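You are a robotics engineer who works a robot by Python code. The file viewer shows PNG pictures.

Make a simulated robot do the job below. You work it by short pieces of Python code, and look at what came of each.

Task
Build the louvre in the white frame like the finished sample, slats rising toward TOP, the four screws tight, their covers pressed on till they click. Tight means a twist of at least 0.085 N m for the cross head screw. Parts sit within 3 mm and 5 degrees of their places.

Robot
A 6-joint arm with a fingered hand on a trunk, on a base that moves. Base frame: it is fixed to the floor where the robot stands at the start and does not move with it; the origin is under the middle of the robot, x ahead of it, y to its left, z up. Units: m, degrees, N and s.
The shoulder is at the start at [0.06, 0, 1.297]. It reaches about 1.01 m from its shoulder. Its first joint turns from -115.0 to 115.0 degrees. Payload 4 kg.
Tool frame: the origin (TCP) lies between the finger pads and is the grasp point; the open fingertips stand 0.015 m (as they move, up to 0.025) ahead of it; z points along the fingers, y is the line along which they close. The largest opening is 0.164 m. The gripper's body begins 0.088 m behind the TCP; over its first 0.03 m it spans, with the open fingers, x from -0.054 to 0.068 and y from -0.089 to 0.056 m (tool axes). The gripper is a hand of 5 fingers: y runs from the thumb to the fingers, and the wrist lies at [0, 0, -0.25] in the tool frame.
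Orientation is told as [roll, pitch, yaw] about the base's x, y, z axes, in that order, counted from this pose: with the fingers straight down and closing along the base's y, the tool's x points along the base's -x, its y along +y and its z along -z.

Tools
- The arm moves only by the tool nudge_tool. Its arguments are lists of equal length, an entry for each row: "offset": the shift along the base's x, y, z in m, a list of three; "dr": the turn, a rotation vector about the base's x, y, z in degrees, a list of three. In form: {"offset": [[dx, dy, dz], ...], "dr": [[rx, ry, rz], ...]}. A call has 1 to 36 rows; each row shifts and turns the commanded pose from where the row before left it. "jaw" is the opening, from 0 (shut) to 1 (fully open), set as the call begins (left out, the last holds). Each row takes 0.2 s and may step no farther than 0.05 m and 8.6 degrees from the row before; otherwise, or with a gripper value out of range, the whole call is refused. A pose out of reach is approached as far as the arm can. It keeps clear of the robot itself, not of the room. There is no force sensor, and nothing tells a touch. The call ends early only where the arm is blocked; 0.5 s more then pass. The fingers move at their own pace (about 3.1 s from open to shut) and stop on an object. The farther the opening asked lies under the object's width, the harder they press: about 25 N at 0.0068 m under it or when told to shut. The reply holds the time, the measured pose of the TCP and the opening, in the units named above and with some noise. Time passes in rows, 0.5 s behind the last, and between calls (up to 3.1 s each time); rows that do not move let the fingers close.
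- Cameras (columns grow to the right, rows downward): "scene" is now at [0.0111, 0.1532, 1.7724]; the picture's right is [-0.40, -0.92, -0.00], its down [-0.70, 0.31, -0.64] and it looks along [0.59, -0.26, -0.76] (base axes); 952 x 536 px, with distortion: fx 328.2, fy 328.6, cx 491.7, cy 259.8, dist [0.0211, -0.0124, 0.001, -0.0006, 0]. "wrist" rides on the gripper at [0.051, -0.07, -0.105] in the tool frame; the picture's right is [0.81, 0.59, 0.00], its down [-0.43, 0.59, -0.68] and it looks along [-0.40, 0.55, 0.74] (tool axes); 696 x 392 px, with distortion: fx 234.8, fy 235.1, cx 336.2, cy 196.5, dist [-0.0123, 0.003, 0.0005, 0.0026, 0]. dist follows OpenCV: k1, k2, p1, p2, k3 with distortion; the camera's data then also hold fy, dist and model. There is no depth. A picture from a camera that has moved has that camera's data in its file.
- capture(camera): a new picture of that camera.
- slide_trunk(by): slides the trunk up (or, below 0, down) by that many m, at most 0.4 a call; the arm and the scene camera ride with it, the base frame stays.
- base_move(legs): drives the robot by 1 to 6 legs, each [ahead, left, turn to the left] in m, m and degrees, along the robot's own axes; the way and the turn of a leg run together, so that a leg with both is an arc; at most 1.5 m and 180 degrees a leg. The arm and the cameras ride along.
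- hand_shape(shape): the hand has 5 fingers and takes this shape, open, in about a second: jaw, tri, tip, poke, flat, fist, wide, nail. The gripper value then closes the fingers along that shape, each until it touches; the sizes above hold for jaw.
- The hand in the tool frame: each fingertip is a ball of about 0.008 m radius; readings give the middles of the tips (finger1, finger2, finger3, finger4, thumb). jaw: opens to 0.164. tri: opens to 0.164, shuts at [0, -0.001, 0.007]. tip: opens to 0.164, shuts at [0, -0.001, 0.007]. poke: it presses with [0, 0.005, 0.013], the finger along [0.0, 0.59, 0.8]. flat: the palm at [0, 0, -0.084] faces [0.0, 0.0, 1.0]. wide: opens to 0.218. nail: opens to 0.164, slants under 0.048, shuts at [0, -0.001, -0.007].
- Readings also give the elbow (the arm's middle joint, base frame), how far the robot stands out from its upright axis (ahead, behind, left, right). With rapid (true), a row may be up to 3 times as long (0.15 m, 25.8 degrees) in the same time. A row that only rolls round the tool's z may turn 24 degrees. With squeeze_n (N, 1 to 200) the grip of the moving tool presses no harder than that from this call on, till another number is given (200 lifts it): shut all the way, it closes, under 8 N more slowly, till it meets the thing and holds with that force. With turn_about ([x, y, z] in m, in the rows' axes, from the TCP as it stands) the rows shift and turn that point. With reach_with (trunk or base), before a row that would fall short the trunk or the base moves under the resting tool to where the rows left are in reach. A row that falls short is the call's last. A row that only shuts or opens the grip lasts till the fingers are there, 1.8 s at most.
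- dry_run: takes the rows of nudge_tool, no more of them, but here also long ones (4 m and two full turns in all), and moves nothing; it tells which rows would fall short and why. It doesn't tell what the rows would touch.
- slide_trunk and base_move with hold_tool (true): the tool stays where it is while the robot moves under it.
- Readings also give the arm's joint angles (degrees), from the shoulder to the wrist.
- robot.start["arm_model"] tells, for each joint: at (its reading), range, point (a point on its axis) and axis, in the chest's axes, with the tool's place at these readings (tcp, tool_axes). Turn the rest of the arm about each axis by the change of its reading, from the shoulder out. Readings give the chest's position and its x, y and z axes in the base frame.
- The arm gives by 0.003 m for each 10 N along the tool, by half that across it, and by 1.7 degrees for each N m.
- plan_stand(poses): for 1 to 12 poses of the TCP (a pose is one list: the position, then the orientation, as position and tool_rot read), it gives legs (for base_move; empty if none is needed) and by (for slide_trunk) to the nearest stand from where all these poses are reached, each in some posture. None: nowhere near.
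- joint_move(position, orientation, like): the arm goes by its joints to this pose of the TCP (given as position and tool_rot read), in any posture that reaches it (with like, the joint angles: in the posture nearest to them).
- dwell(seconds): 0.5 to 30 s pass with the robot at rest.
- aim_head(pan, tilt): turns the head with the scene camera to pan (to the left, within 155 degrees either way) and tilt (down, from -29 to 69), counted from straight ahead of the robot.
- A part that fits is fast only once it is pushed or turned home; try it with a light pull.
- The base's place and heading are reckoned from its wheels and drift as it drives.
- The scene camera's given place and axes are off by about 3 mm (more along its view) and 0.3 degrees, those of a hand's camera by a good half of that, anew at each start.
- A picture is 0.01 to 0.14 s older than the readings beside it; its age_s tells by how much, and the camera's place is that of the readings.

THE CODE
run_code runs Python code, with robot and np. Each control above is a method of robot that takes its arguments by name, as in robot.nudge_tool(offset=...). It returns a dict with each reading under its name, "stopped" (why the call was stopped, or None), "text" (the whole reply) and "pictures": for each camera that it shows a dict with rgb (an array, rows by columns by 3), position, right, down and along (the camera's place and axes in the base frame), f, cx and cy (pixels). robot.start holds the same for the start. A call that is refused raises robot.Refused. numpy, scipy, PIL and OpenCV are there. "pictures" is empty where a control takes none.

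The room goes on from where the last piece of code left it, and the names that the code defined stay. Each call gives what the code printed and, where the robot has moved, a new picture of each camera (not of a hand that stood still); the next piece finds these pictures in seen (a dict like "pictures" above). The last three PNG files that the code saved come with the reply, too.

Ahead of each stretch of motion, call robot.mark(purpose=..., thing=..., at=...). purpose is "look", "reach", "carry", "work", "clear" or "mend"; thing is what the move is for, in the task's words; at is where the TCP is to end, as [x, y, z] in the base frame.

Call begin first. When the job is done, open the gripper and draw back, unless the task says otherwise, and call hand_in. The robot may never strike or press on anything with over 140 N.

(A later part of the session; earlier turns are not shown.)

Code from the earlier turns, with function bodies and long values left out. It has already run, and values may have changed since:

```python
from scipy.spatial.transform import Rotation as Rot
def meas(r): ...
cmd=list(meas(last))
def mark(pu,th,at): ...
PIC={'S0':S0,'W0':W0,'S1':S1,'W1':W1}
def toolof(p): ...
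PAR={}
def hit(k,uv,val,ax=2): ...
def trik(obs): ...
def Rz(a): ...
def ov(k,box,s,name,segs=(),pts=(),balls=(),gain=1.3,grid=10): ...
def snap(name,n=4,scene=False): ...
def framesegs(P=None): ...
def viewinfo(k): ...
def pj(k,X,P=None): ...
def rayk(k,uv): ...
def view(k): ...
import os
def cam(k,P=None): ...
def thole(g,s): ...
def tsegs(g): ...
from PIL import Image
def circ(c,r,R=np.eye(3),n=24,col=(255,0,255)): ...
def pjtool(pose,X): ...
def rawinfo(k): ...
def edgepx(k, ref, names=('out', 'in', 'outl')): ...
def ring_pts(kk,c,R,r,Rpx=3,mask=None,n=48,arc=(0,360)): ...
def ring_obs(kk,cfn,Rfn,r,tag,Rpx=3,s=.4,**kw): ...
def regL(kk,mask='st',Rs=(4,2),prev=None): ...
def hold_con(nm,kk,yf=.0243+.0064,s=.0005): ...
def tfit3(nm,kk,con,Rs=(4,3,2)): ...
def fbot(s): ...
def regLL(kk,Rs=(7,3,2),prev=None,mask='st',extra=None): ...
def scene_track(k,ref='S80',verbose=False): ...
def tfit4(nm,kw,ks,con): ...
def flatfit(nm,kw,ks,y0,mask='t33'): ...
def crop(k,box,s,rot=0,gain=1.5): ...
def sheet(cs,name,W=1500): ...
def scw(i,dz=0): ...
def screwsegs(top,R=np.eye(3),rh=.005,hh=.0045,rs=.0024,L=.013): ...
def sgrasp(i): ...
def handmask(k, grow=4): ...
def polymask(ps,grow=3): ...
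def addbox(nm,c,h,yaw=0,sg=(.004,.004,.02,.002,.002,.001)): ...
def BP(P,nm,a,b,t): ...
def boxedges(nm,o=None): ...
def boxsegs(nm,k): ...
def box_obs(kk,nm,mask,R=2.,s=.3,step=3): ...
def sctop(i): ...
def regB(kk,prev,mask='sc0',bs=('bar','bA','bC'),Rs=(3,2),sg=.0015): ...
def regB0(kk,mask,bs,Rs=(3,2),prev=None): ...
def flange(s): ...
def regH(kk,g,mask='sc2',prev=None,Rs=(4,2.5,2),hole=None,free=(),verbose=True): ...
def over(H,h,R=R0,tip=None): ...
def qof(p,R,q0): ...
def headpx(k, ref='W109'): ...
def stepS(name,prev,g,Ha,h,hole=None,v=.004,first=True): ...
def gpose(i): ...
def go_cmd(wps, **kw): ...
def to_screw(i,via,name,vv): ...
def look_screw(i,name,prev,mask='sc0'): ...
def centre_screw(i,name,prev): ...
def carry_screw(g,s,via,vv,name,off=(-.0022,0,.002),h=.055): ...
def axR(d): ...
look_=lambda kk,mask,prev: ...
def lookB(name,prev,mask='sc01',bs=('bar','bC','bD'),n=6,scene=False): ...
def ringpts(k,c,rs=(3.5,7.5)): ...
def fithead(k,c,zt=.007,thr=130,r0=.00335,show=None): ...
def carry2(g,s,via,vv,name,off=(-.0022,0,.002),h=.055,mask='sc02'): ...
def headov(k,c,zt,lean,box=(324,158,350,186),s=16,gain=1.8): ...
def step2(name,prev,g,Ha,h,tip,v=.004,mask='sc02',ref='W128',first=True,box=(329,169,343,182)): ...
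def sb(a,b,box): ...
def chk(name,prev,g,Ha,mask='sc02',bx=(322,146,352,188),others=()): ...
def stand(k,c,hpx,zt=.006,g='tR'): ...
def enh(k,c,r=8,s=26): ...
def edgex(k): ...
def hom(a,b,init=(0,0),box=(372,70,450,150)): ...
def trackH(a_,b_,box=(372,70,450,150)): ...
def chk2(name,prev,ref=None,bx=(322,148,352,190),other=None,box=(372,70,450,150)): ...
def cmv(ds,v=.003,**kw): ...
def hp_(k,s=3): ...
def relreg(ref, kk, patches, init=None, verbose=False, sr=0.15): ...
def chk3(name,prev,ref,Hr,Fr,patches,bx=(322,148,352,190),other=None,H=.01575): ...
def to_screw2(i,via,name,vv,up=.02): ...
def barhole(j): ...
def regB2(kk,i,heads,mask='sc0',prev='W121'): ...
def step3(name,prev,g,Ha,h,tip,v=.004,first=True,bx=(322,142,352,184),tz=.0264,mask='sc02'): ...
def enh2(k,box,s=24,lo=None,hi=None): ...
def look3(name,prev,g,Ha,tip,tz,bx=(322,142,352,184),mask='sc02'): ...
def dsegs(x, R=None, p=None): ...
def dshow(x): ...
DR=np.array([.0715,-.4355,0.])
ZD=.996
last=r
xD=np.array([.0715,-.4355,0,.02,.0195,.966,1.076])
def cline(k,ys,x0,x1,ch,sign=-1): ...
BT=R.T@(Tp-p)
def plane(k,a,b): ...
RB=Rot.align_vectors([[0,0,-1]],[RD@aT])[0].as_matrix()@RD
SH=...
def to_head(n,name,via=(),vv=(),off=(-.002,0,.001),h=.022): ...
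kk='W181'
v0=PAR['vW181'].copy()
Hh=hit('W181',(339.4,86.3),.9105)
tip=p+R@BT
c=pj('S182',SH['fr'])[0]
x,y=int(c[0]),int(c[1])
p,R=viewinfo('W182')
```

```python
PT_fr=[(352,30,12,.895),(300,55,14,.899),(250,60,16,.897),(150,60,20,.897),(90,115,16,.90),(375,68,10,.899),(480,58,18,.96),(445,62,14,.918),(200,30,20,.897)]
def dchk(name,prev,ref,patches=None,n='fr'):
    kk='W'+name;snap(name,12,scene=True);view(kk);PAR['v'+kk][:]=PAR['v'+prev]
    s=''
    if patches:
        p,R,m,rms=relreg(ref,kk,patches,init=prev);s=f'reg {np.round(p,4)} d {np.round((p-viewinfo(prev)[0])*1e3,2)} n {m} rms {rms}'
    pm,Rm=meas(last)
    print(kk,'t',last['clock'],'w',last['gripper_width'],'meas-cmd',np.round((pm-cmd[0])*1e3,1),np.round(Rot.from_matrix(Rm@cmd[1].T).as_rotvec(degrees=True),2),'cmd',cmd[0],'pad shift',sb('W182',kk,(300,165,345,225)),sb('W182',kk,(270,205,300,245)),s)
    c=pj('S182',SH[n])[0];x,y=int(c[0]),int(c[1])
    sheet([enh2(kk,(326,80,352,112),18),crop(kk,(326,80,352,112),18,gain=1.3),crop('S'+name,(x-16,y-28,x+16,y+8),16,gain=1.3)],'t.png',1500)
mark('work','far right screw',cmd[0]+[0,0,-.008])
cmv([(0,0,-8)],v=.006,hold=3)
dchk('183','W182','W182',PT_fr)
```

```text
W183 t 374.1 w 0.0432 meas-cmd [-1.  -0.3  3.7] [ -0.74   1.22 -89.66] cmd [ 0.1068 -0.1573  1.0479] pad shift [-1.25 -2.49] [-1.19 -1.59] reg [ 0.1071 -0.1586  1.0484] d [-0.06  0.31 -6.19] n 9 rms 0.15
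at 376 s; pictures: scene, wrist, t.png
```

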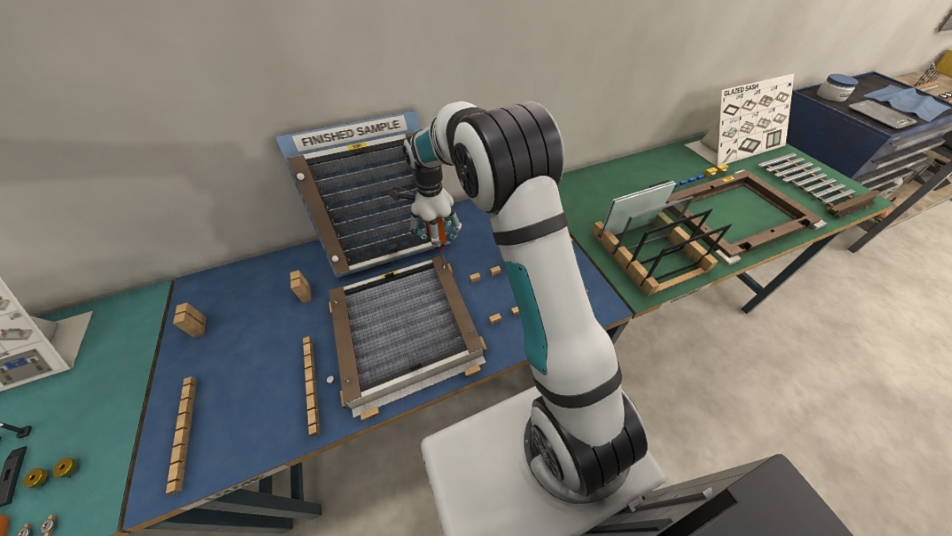

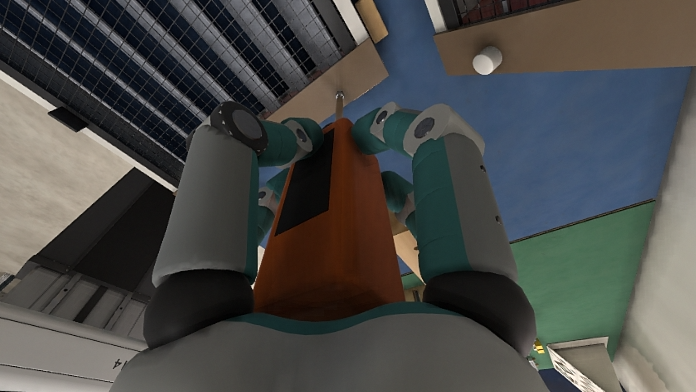

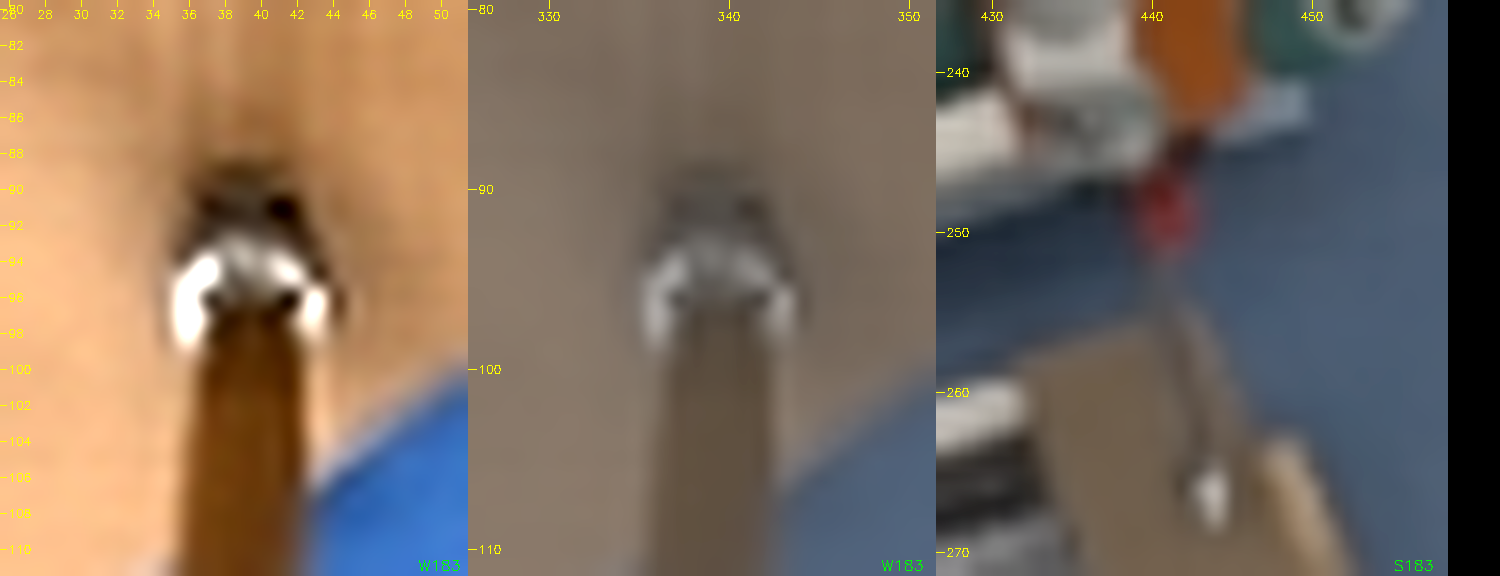

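```python
snap('183b',16,scene=True);view('W183b');print(relreg('W182','W183b',PT_fr,init='W183')[0])
print(sb('W183','W183b',(300,165,345,225)),sb('W183','W183b',(330,86,348,102)))
for k in ('W182','W183','W183b'):
    print(k,'hole px',pj(k,np.r_[Hh[:2],.899]),'head px',pj(k,Hh))
sheet([crop(k,(255,105,425,325),4,gain=1.8) for k in('W182','W183b')],'a.png',1400)
sheet([enh2(k,(328,82,350,106),22) for k in('W182','W183','W183b')],'t.png',1500)
sheet([crop(k,(425,235,457,275),14,gain=1.4) for k in('S182','S183','S183b')],'b.png',1400)
```

```text
[ 0.1071 -0.1584  1.0479]
[-0.09 -0.08] [-0.03  0.14]
W182 hole px [[340.3241  89.4332]] head px [[340.1805  93.1895]]
W183 hole px [[340.3124  91.1589]] head px [[340.178   95.0914]]
W183b hole px [[340.6115  91.4079]] head px [[340.4792  95.3668]]
at 376 s; pictures: a.png, t.png, b.png
```

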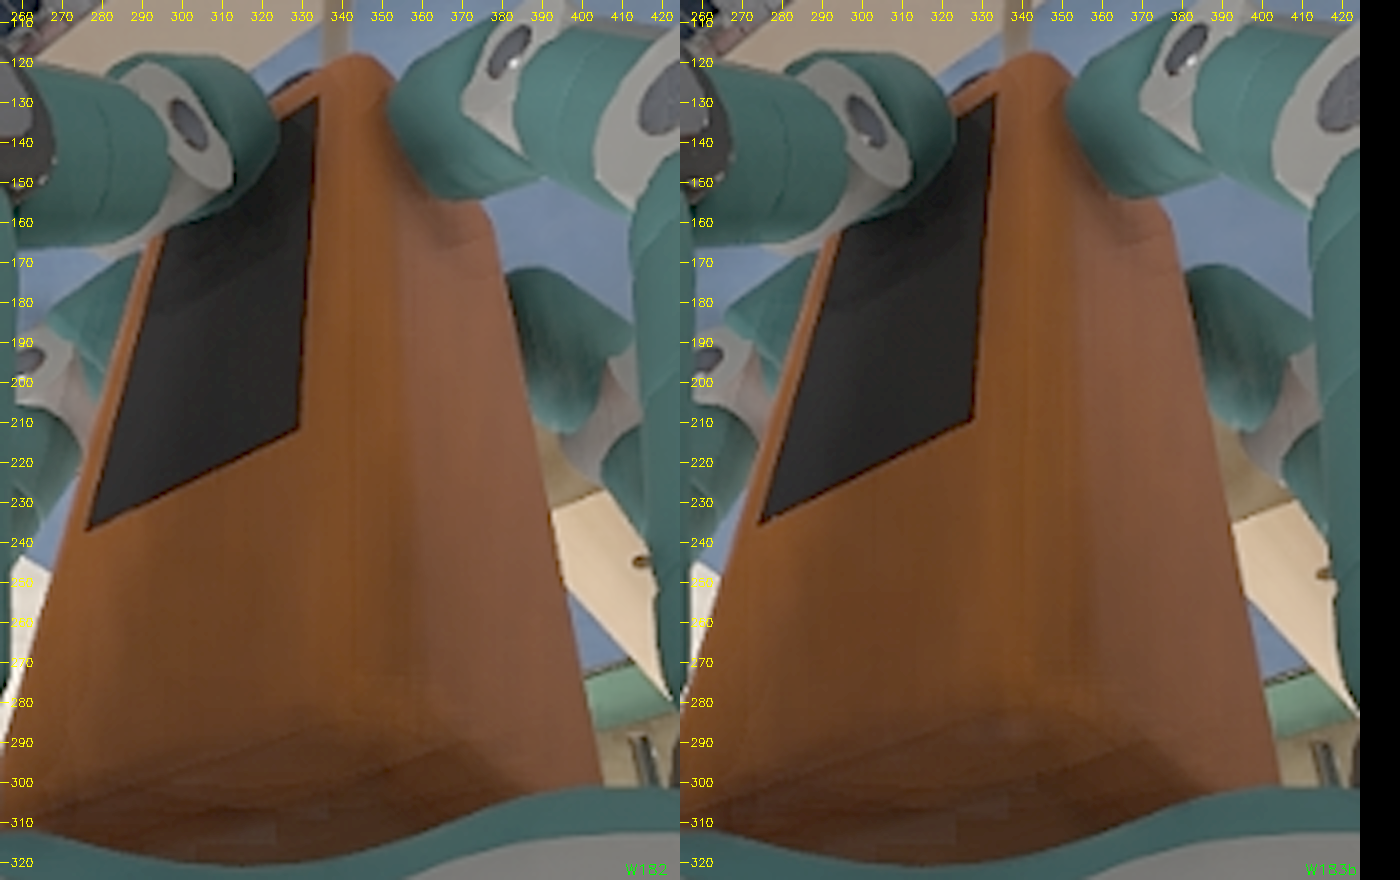

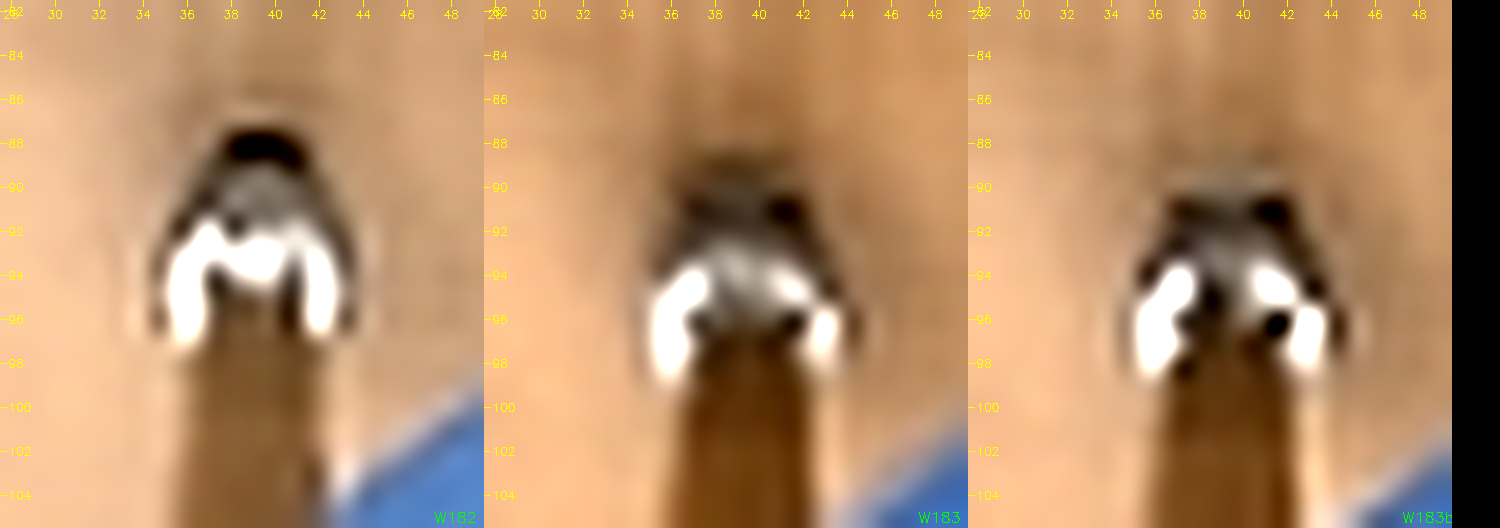

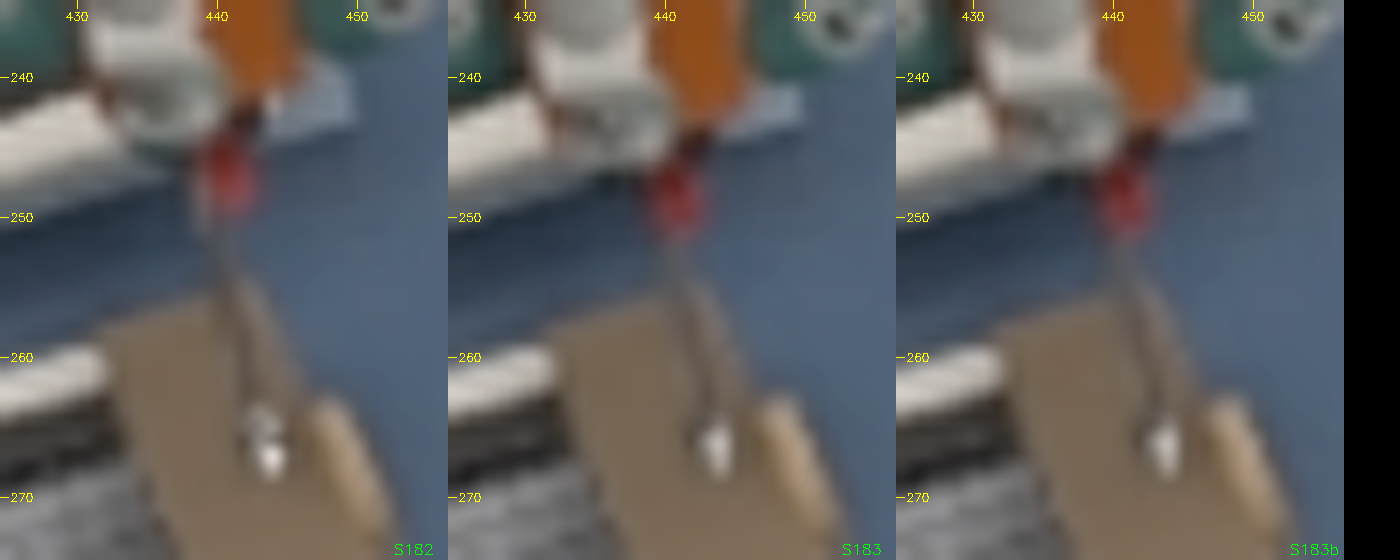

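```python
print(DR if 'DR' in globals() else None, xD, ZD)
def tool_ray(k,uv):
    p,R=viewinfo(k);o,d=rayk(k,uv);return R.T@(o-p),R.T@d
def tool_pj(k,X):
    p,R=viewinfo(k);return pj(k,np.atleast_2d(X)@R.T+p)
for uv in [(329,212),(276,237),(334,128.5),(343,118),(376,158),(340,287)]:
    o,d=tool_ray('W182',uv)
    X=o+d*(-.0205+.001-o[1])/d[1];X2=o+d*(.0205+.001-o[0])/d[0];print(uv,np.round(X*1e3,1),np.round(X2*1e3,1))
for a,b in (('W179','W180'),('W180','W181'),('W181','W182'),('W182','W183b')):
    print(a,b,[sb(a,b,bx) for bx in [(319,202,339,222),(268,227,288,247),(326,120,340,136),(336,112,356,126),(366,150,386,170),(320,275,365,297),(330,102,348,114),(290,125,315,155),(368,108,395,135)]])
```

```text
[ 0.0715 -0.4355  0.    ] [ 0.0715 -0.4355  0.      0.02    0.0195  0.966   1.076 ] 0.996
(329, 212) [ 10.5 -19.5 -44.4] [ 21.5 -33.4 -61.1]
(276, 237) [-18.  -19.5 -43.3] [ 21.5 -48.6 -79. ]
(334, 128.5) [ 12.  -19.5  21.1] [ 21.5 -31.9 -10. ]
(343, 118) [ 18.5 -19.5  26.7] [ 21.5 -24.3  14.2]
(376, 158) [ 32.9 -19.5 -27.9] [21.5 13.  22. ]
(340, 287) [ 15.2 -19.5 -75. ] [ 21.5 -28.5 -80.4]
W179 W180 [array([-1.05, -0.39], dtype=float32), array([-3.26,  4.2 ], dtype=float32), array([ 1.18, -0.29], dtype=float32), array([3.95, 2.96], dtype=float32), None, array([ 1.09, 11.84], dtype=float32), None, array([2.6 , 3.55], dtype=float32), array([-1.36,  2.98], dtype=float32)]
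W180 W181 [array([-0.74, -1.13], dtype=float32), array([-0.19, -0.58], dtype=float32), array([ 0.07, -0.76], dtype=float32), array([-0.2 , -0.35], dtype=float32), None, array([-0.82,  0.33], dtype=float32), None, array([-0.46, -0.48], dtype=float32), array([-0.52, -0.82], dtype=float32)]
W181 W182 [array([-0.19, -0.65], dtype=float32), array([ 0.1 , -1.82], dtype=float32), array([-0.62, -0.21], dtype=float32), array([-0.1 , -0.05], dtype=float32), array([-0.55, -0.33], dtype=float32), array([-0.03,  0.52], dtype=float32), array([0.24, 6.64], dtype=float32), array([-0.44, -0.48], dtype=float32), array([-0.26, -0.45], dtype=float32)]
W182 W183b [array([-1.63, -2.42], dtype=float32), array([-1.09, -1.95], dtype=float32), array([-0.83,  0.14], dtype=float32), array([0.04, 0.11], dtype=float32), array([-0.49, -0.69], dtype=float32), array([-0.23, -0.17], dtype=float32), array([0.01, 2.51], dtype=float32), array([-0.54, -0.69], dtype=float32), array([-0.69, -0.54], dtype=float32)]
at 376 s; pictures: none, as the robot has not moved
```

```python
PT1=[(350,26,12,.895),(300,48,14,.899),(250,52,16,.897),(150,52,20,.897),(90,108,16,.90),(374,62,10,.899),(472,50,18,.96),(440,56,14,.918),(200,26,20,.897)]
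for k,i in(('W182','W181'),('W183','W182'),('W183b','W183')):
    p,R,n,rms=relreg('W181',k,PT1,init=i);print(k,p,n,rms,np.round(Rot.from_matrix(R@RB.T).as_rotvec(degrees=True),2),'raw',rawinfo(k)[0],'cmd',PIC[k]['cmd'][0])
print(viewinfo('W181')[0],rawinfo('W181')[0],PIC['W181']['cmd'][0])
Hf=thole('tR',1);print(Hf)
cs=[]
for k in('W181','W182','W183b'):
    print(k,'hole',pj(k,Hf),'head',pj(k,Hh),'over hole',pj(k,Hf+[0,0,.0115]))
    c=pj(k,Hh)[0];bx=(328,int(c[1])-13,350,int(c[1])+11)
    ov(k,bx,22,'a.png',segs=circ(Hf,.0031)+circ(Hh-[0,0,.002],.00475,col=(0,255,0)),grid=5,gain=1.5);cs.append(np.array(Image.open('a.png')))
for k in('W181','W182','W183b'):
    c=pj(k,Hh)[0];bx=(328,int(c[1])-13,350,int(c[1])+11);cs.append(crop(k,bx,22,gain=1.5))
os.remove('a.png');sheet(cs,'t.png',1460)
```

```text
W182 [ 0.1085 -0.1585  1.055 ] 8 0.21 [ 0.16 -0.02  0.23] raw [ 0.1046 -0.1584  1.0561] cmd [ 0.1068 -0.1573  1.0559]
W183 [ 0.1084 -0.1582  1.0489] 8 0.27 [-0.03  0.02  0.28] raw [ 0.1051 -0.1584  1.0504] cmd [ 0.1068 -0.1573  1.0479]
W183b [ 0.1083 -0.1579  1.0483] 8 0.22 [-0.04  0.07  0.27] raw [ 0.1052 -0.1582  1.0499] cmd [ 0.1068 -0.1573  1.0479]
[ 0.1072 -0.1606  1.0729] [ 0.1047 -0.16    1.0744] [ 0.1062 -0.1585  1.0749]
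<function thole.<locals>.<lambda> at 0x7f3df39ee0c0>
Traceback (most recent call last):
  File "code338", line 8, in <module>
    print(k,'hole',pj(k,Hf),'head',pj(k,Hh),'over hole',pj(k,Hf+[0,0,.0115]))
                   ~~^^^^^^
  File "code29", line 20, in pj
    o,R=cam(k,P);c=(np.atleast_2d(X)-o)@R;return dist_pts(PIC[k],iinv(k,c[:,:2]/c[:,2:],P or PAR))
                    ~~~~~~~~~~~~~~~~^~
TypeError: unsupported operand type(s) for -: 'function' and 'float'
at 376 s; pictures: none, as the robot has not moved
```

```python
Hf=thole('tR',1)(PAR);print(Hf)
cs=[]
for k in('W181','W182','W183b'):
    print(k,'hole',pj(k,Hf),'head',pj(k,Hh),'over hole',pj(k,Hf+[0,0,.0115]))
    c=pj(k,Hh)[0];bx=(328,int(c[1])-13,350,int(c[1])+11)
    ov(k,bx,22,'a.png',segs=circ(Hf,.0031)+circ(Hh-[0,0,.002],.00475,col=(0,255,0)),grid=5,gain=1.5);cs.append(np.array(Image.open('a.png')))
for k in('W181','W182','W183b'):
    c=pj(k,Hh)[0];bx=(328,int(c[1])-13,350,int(c[1])+11);cs.append(crop(k,bx,22,gain=1.5))
os.remove('a.png');sheet(cs,'t.png',1460)
```

```text
[ 0.1078 -0.1577  0.8989]
W181 hole [[339.2372  82.6935]] head [[339.4  86.3]] over hole [[339.0715  86.0195]]
W182 hole [[338.9568  90.3495]] head [[339.1327  94.392 ]] over hole [[338.7881  94.1014]]
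W183b hole [[339.2309  92.3753]] head [[339.4298  96.6216]] over hole [[339.0782  96.3257]]
at 376 s; pictures: t.png
```

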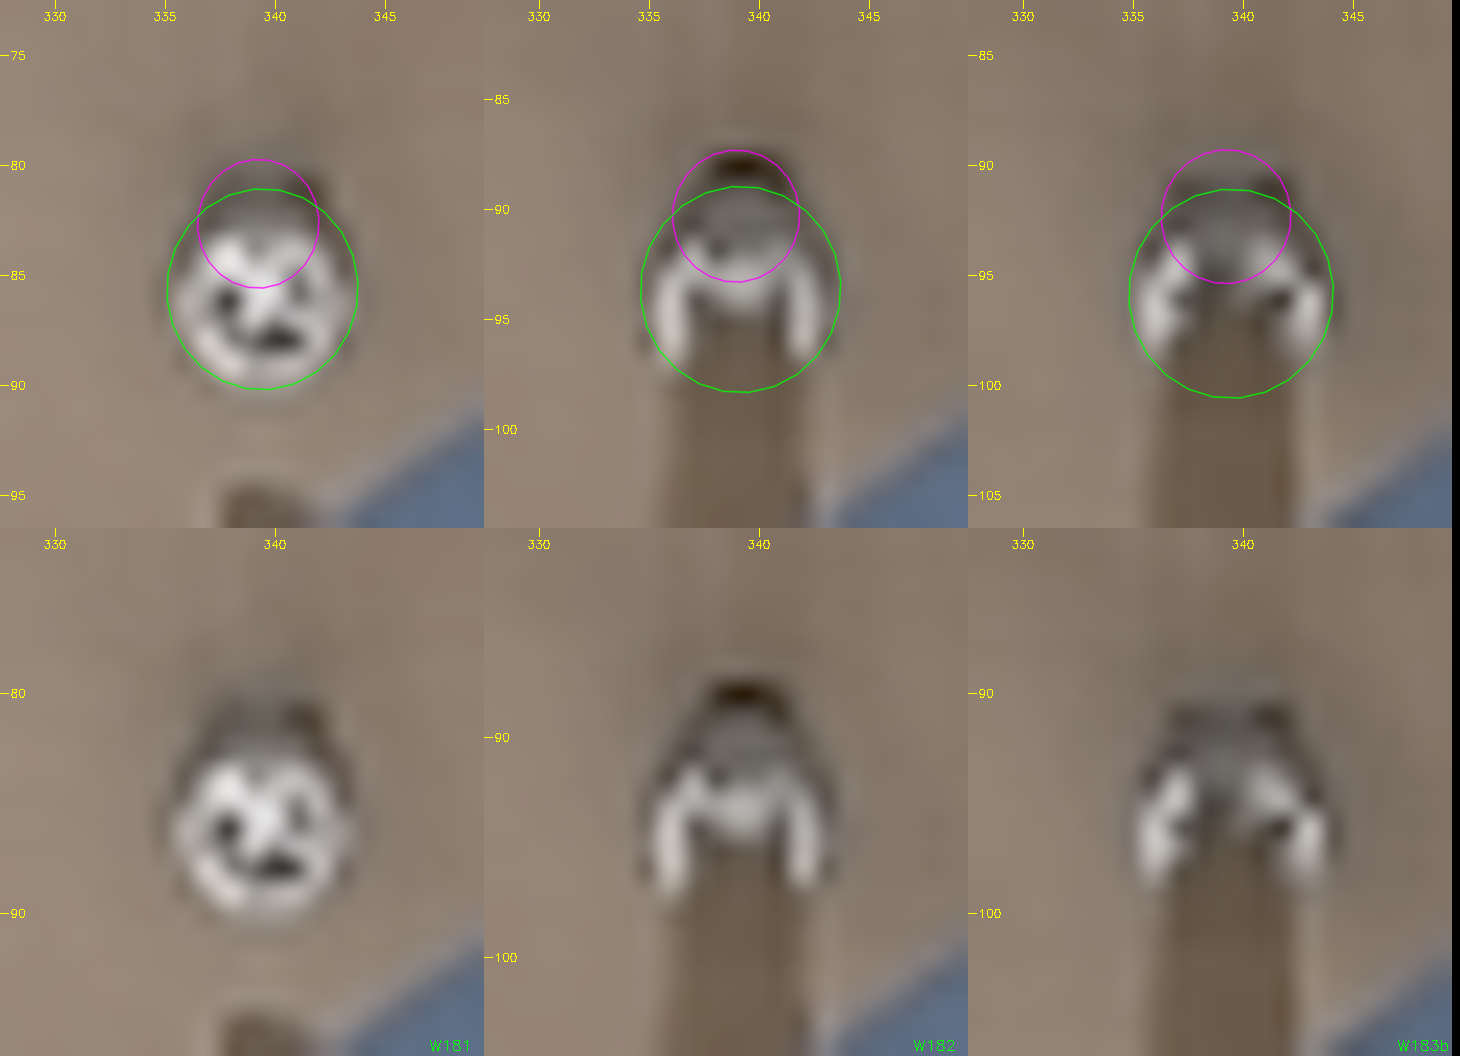

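```python
def dchk(name,prev,ref,patches=None,n='fr',Hh_=None):
    kk='W'+name;snap(name,12,scene=True);view(kk);PAR['v'+kk][:]=PAR['v'+prev]
    p,R,m,rms=relreg(ref,kk,patches,init=prev)
    print(kk,'t',last['clock'],'w',last['gripper_width'],'cmd',cmd[0],'reg',np.round(p,4),'d',np.round((p-viewinfo(prev)[0])*1e3,2),'reg-cmd',np.round((p-cmd[0])*1e3,1),'n',m,rms)
    print(' pad',[sb('W182',kk,bx) for bx in [(319,202,339,222),(268,227,288,247),(326,120,340,136),(290,125,315,155)]])
    H0=SHh[n];Hb_=np.r_[H0[:2],.899];bx=(328,82,350,106)
    ov(kk,bx,20,'a.png',segs=circ(Hb_,.0031)+circ(H0-[0,0,.002],.00475,col=(0,255,0))+circ(Hb_+[0,0,.0015],.00475,col=(255,255,0)),grid=5,gain=1.5);a=np.array(Image.open('a.png'));os.remove('a.png')
    c=pj('S182',SH[n])[0];x,y=int(c[0]),int(c[1])
    sheet([a,crop(kk,bx,20,gain=1.5),crop('S'+name,(x-16,y-22,x+16,y+8),16,gain=1.3)],'t.png',1400);return p,R
SHh={'fr':Hh.copy()}
cmv([(-.5,-1.,-4)],v=.005,hold=4)
dchk('184','W183b','W181',PT1)
```

```text
W184 t 377.0 w 0.044 cmd [ 0.1063 -0.1583  1.0439] reg [ 0.1073 -0.1592  1.0462] d [-0.94 -1.35 -2.08] reg-cmd [ 1.1 -0.9  2.4] n 8 0.24
 pad [array([-1.83, -1.11], dtype=float32), array([-0.96, -0.66], dtype=float32), array([-1.32, -0.13], dtype=float32), array([-0.91, -0.63], dtype=float32)]
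at 382 s; pictures: scene, wrist, t.png
```

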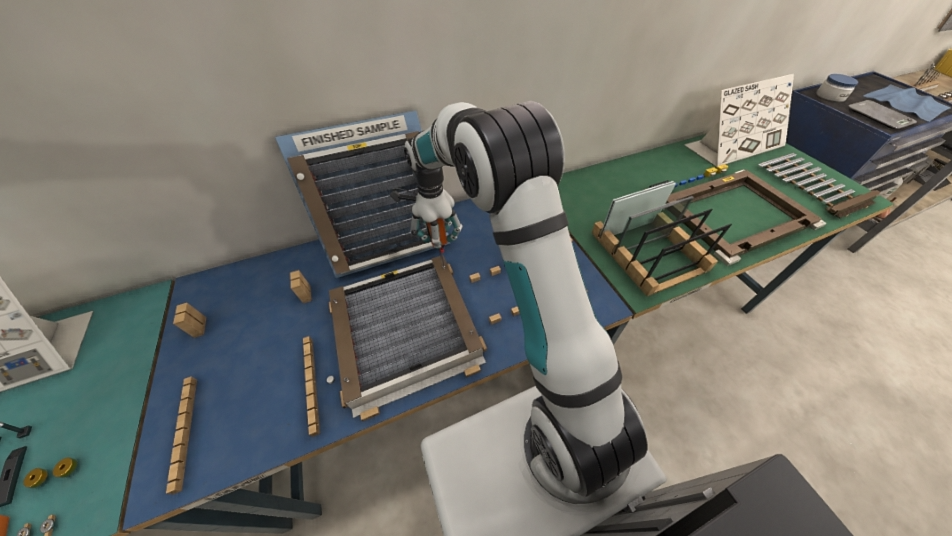

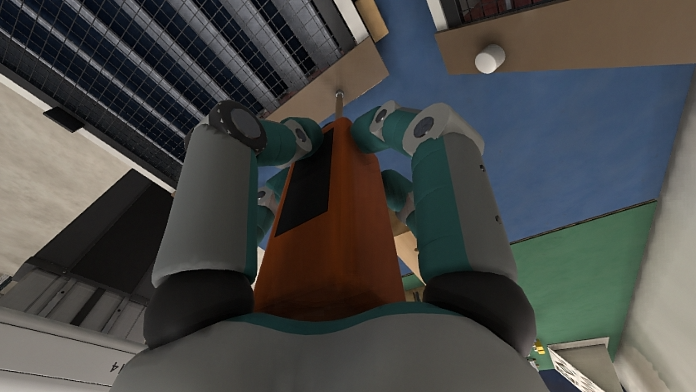

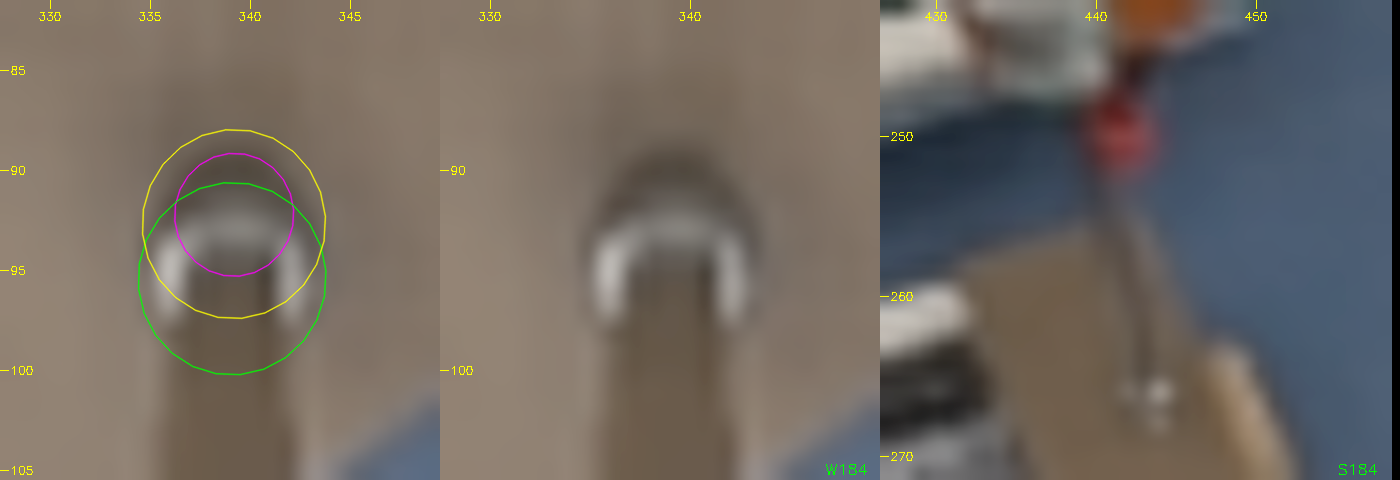

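```python
dchk('184b','W184','W181',PT1)
ims=[robot.capture(camera='wrist')['pictures']['wrist']['rgb'] for i in range(4)]
cs=[]
for i,a in enumerate(ims):
    PIC['_x']=dict(PIC['W184b']);PIC['_x']['rgb']=a;cs.append(enh2('_x',(330,84,348,104),18))
sheet(cs,'a.png',1400)
print(robot.capture(camera='wrist')['text'][:300])
```

```text
W184b t 377.0 w 0.044 cmd [ 0.1063 -0.1583  1.0439] reg [ 0.1071 -0.1593  1.0452] d [-0.25 -0.09 -0.98] reg-cmd [ 0.8 -1.   1.4] n 8 0.21
 pad [array([-2.41, -1.52], dtype=float32), array([-1.09, -1.16], dtype=float32), array([-1.82, -0.16], dtype=float32), array([-1.16, -0.93], dtype=float32)]
taken
at 382 s; pictures: t.png, a.png
```

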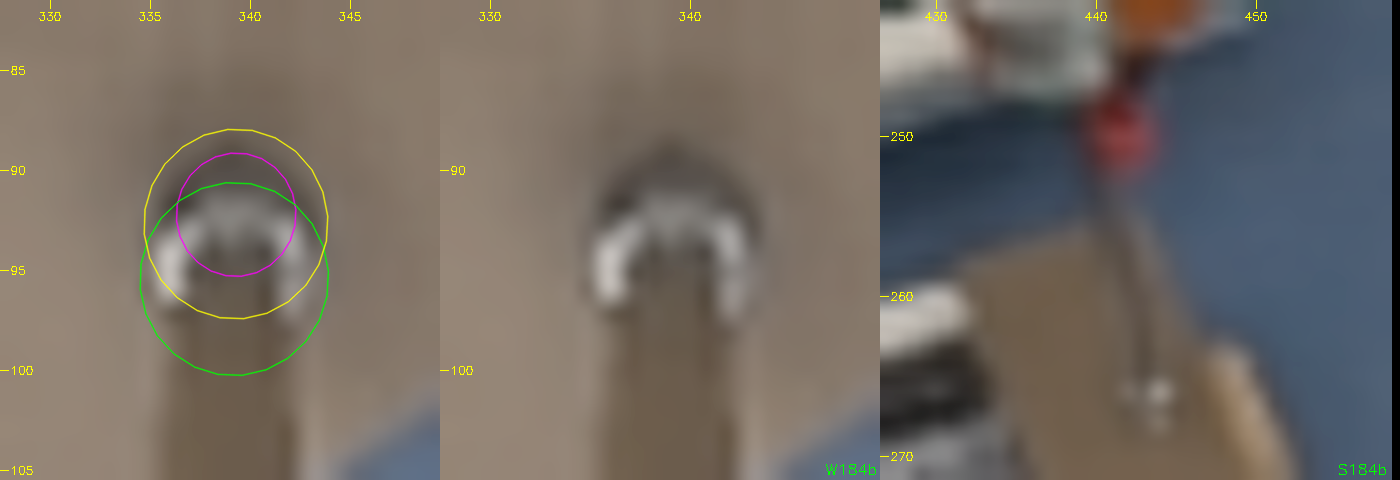

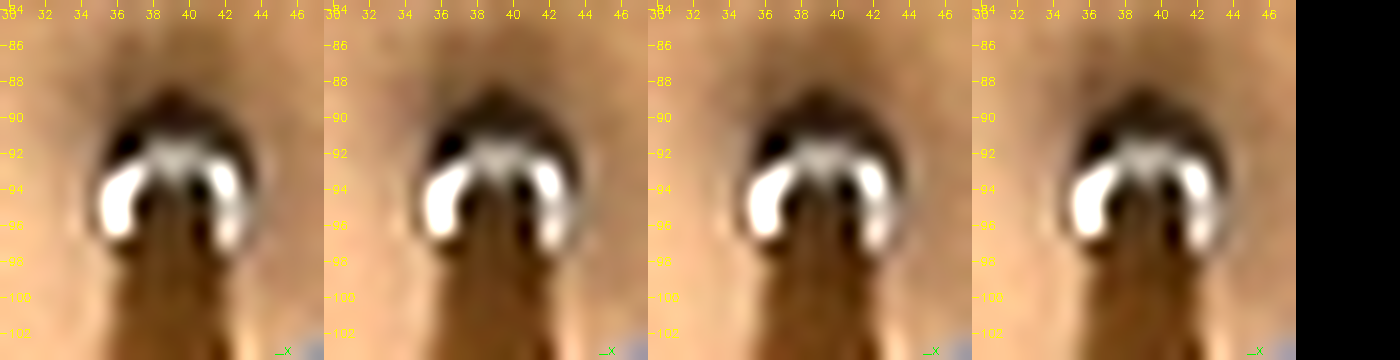

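```python
mark('work','far right screw',cmd[0]+[0,0,-.009])
cmv([(0,0,-3),(0,0,-6)],v=.003,hold=5)
t0=last['clock']
for i in range(6):
    w=robot.capture(camera='wrist');PIC['_x']=dict(w['pictures']['wrist']);p,R=toolof(w['pictures']['wrist']);print(i,w.get('clock'),np.round((p-cmd[0])*1e3,1),np.round(Rot.from_matrix(R@RB.T).as_rotvec(degrees=True),2))
dchk('185','W184b','W181',PT1)
```

```text
0 None [ 0.1 -0.6  6. ] [ 0.03 -0.38  0.52]
1 None [-1.5 -1.2  5.3] [ 0.15 -0.34  0.56]
2 None [-0.  -0.1  4.3] [ 0.23 -0.39  0.41]
3 None [-0.2 -0.   4.1] [ 0.29 -0.37  0.38]
4 None [ 0.3 -0.   4.5] [ 0.26 -0.44  0.44]
5 None [-1.   0.4  4.4] [ 0.35 -0.24  0.53]
W185 t 384.0 w 0.0449 cmd [ 0.1063 -0.1583  1.0349] reg [ 0.1082 -0.1588  1.0389] d [ 1.14  0.52 -6.34] reg-cmd [ 2.  -0.4  4. ] n 8 0.25
 pad [array([-2.8 , -1.27], dtype=float32), None, array([-6.18,  1.49], dtype=float32), array([0.88, 1.82], dtype=float32)]
at 395 s; pictures: scene, wrist, t.png
```

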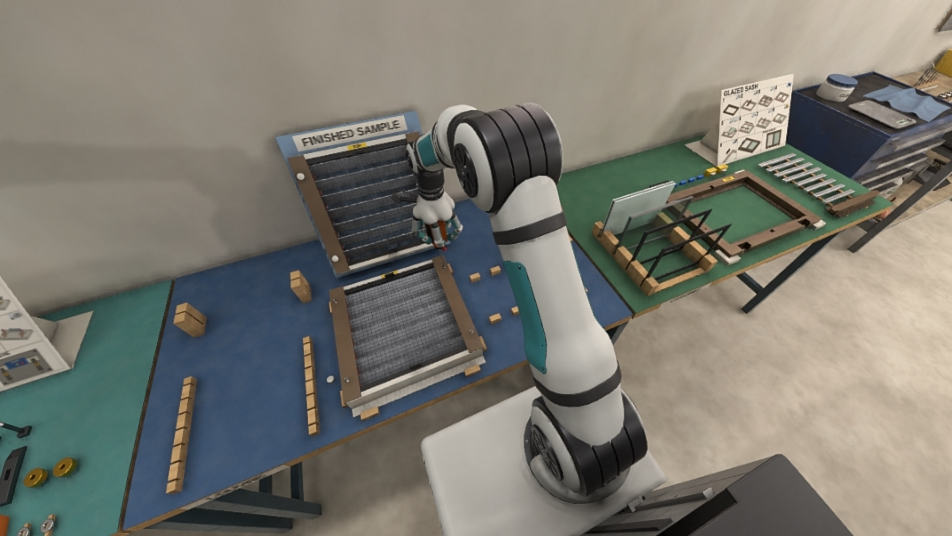

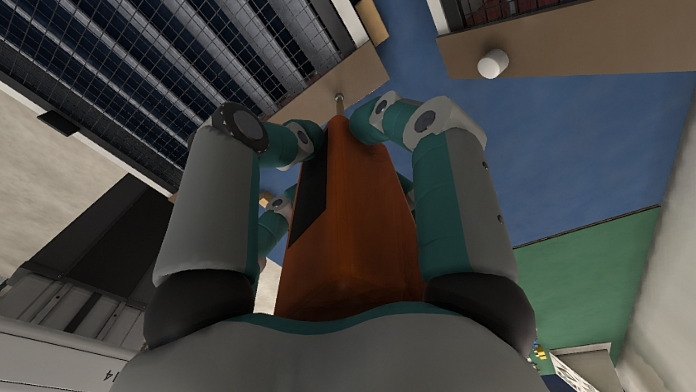

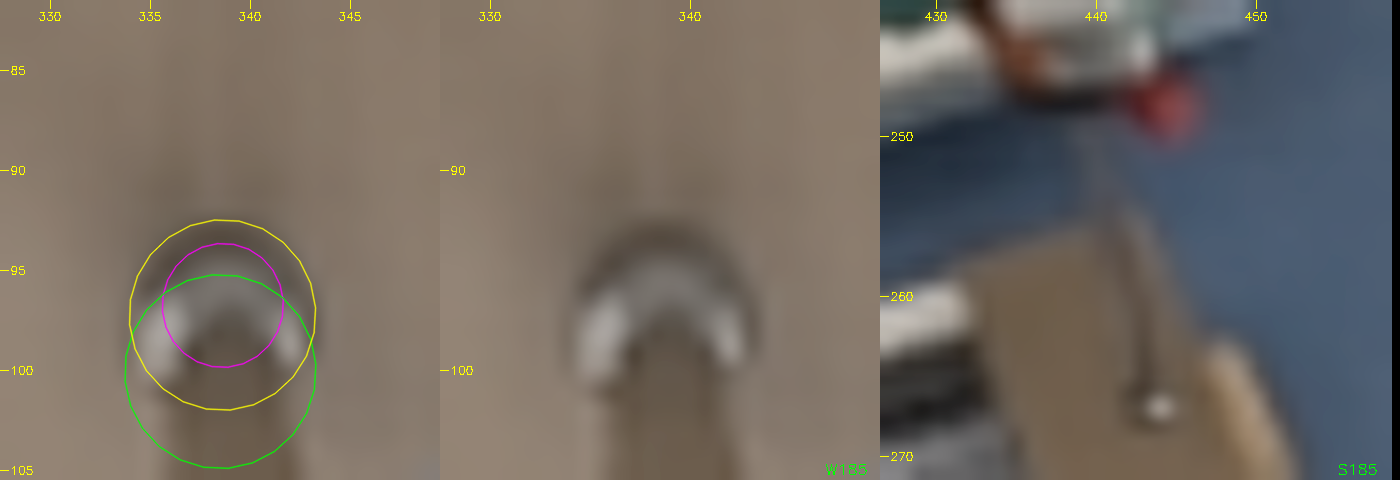

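```python
mark('clear','far right screw',cmd[0]+[0,0,.035])
cmv([(0,0,35)],v=.04)
dchk('186','W185','W181',PT1)
print(last['text'])
```

```text
W186 t 395.9 w 0.0435 cmd [ 0.1063 -0.1583  1.0699] reg [ 0.1084 -0.1588  1.0692] d [ 0.13 -0.04 30.34] reg-cmd [ 2.1 -0.5 -0.6] n 8 0.09
 pad [array([-6.02, -4.51], dtype=float32), None, array([-13.2 ,   1.42], dtype=float32), array([0.25, 0.65], dtype=float32)]
clock: 395.9
position: [0.7588, -0.4734, 1.0705]
tool_rot: [-0.9, -0.8, 174.5]
gripper_width: 0.0435
shape: jaw
fingertips: [[0.0294, -0.0136, 0.0072], [0.0178, 0.0213, 0.0041], [-0.0079, 0.0281, 0.0024], [-0.0195, 0.002, 0.0029], [0.0, -0.0254, 0.005]]
joint angles: [-3.2, 32.6, 0.0, 88.3, 1.2, 59.7, 92.7]
elbow: [0.3921, -0.4658, 1.4957]
joints allow a turn about the tool's z of: [80.0, -260.0]
trunk travel left (down, up): [-0.748, 0.242]
robot x, y, heading: [0.1133, -0.4504, -5.5]
stands out: [0.724, 0.333, 0.308, 0.308]
chest position: [0.1124, -0.4492, 1.2191]
chest axes: [[0.9954, -0.0954, -0.0022], [0.0954, 0.9954, -0.001], [0.0023, 0.0008, 1.0]]
head pan, tilt: [-23.6, 49.9]
at 396 s; pictures: scene, wrist, t.png
```

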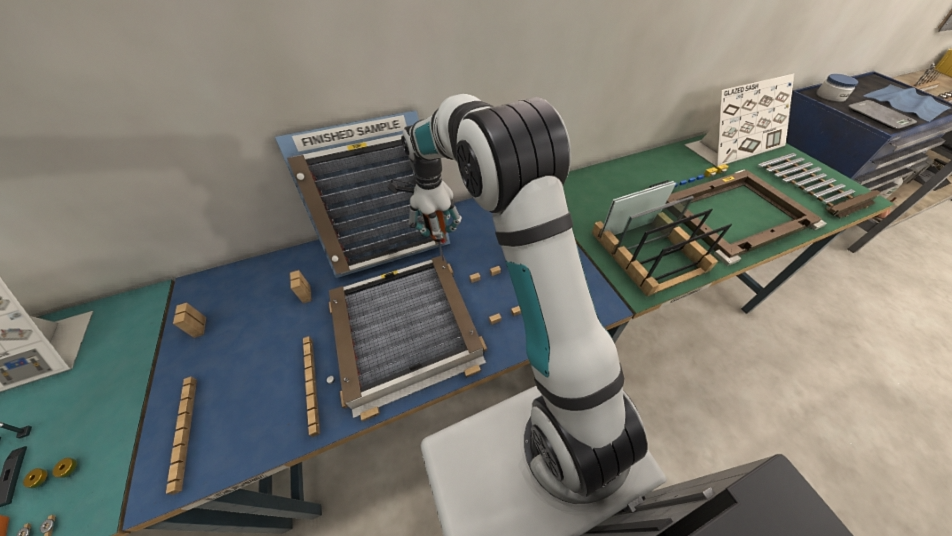

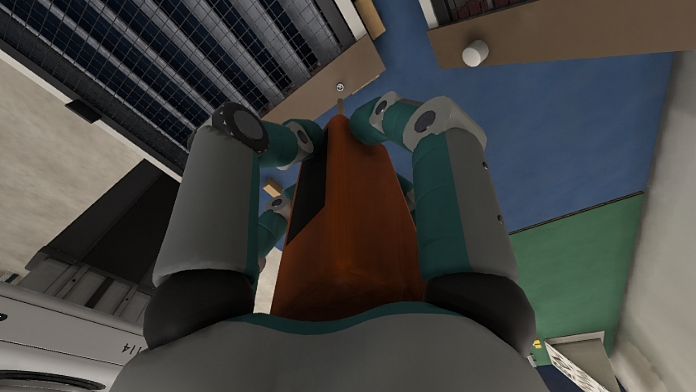

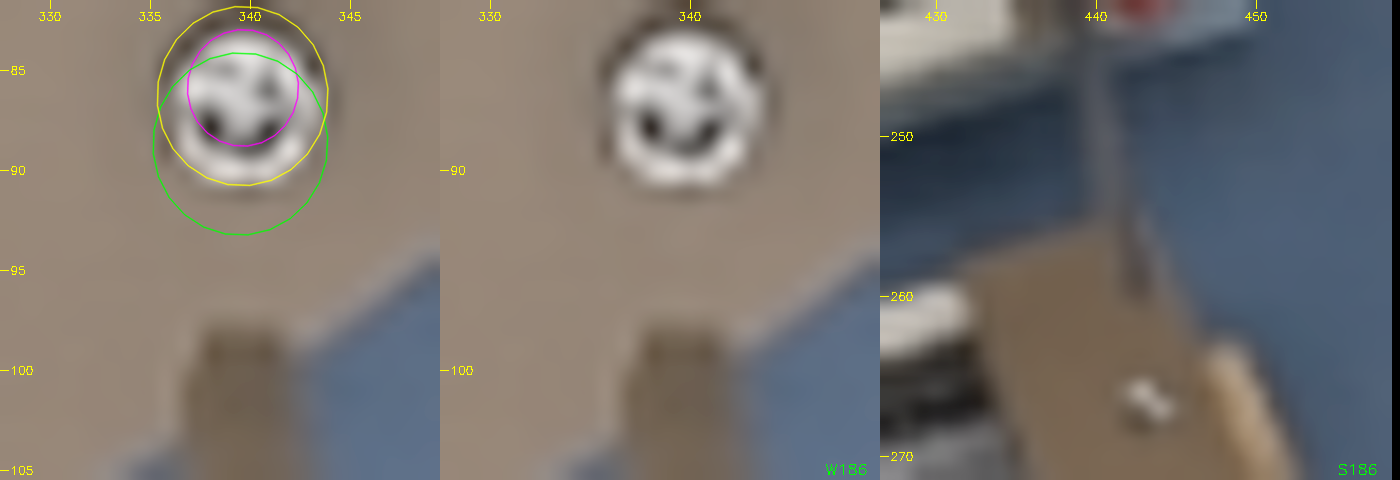

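```python
for k in('W181','W182','W183b','W184','W184b','W185','W186'):
    p,R=viewinfo(k);pr,Rr=rawinfo(k);print(k,np.round(Rot.from_matrix(R@RB.T).as_rotvec(degrees=True),2),np.round(Rot.from_matrix(Rr@RB.T).as_rotvec(degrees=True),2))
snap('186',24,scene=True);scene_track('S186');print(relreg('W181','W186',PT1,init='W186')[0])
sheet([crop(k,(250,90,430,325),4,gain=2.2) for k in('W182','W186')],'a.png',1440)
sheet([crop(k,(415,195,470,275),12,gain=1.4) for k in('S181','S186')],'b.png',1400)
```

```text
W181 [0.19 0.05 0.21] [ 0.05 -0.08  0.13]
W182 [ 0.16 -0.02  0.23] [ 0.01 -0.01  0.08]
W183b [-0.04  0.07  0.27] [-0.11  0.11  0.1 ]
W184 [ 0.05 -0.16  0.27] [-0.06 -0.14  0.17]
W184b [ 0.01 -0.15  0.29] [-0.16 -0.19  0.21]
W185 [ 0.45 -0.45  0.52] [ 0.33 -0.39  0.42]
W186 [0.19 0.09 0.23] [0.06 0.01 0.12]
S186 11 patches, rms 0.042
[ 0.1084 -0.1588  1.0692]
at 396 s; pictures: a.png, b.png
```

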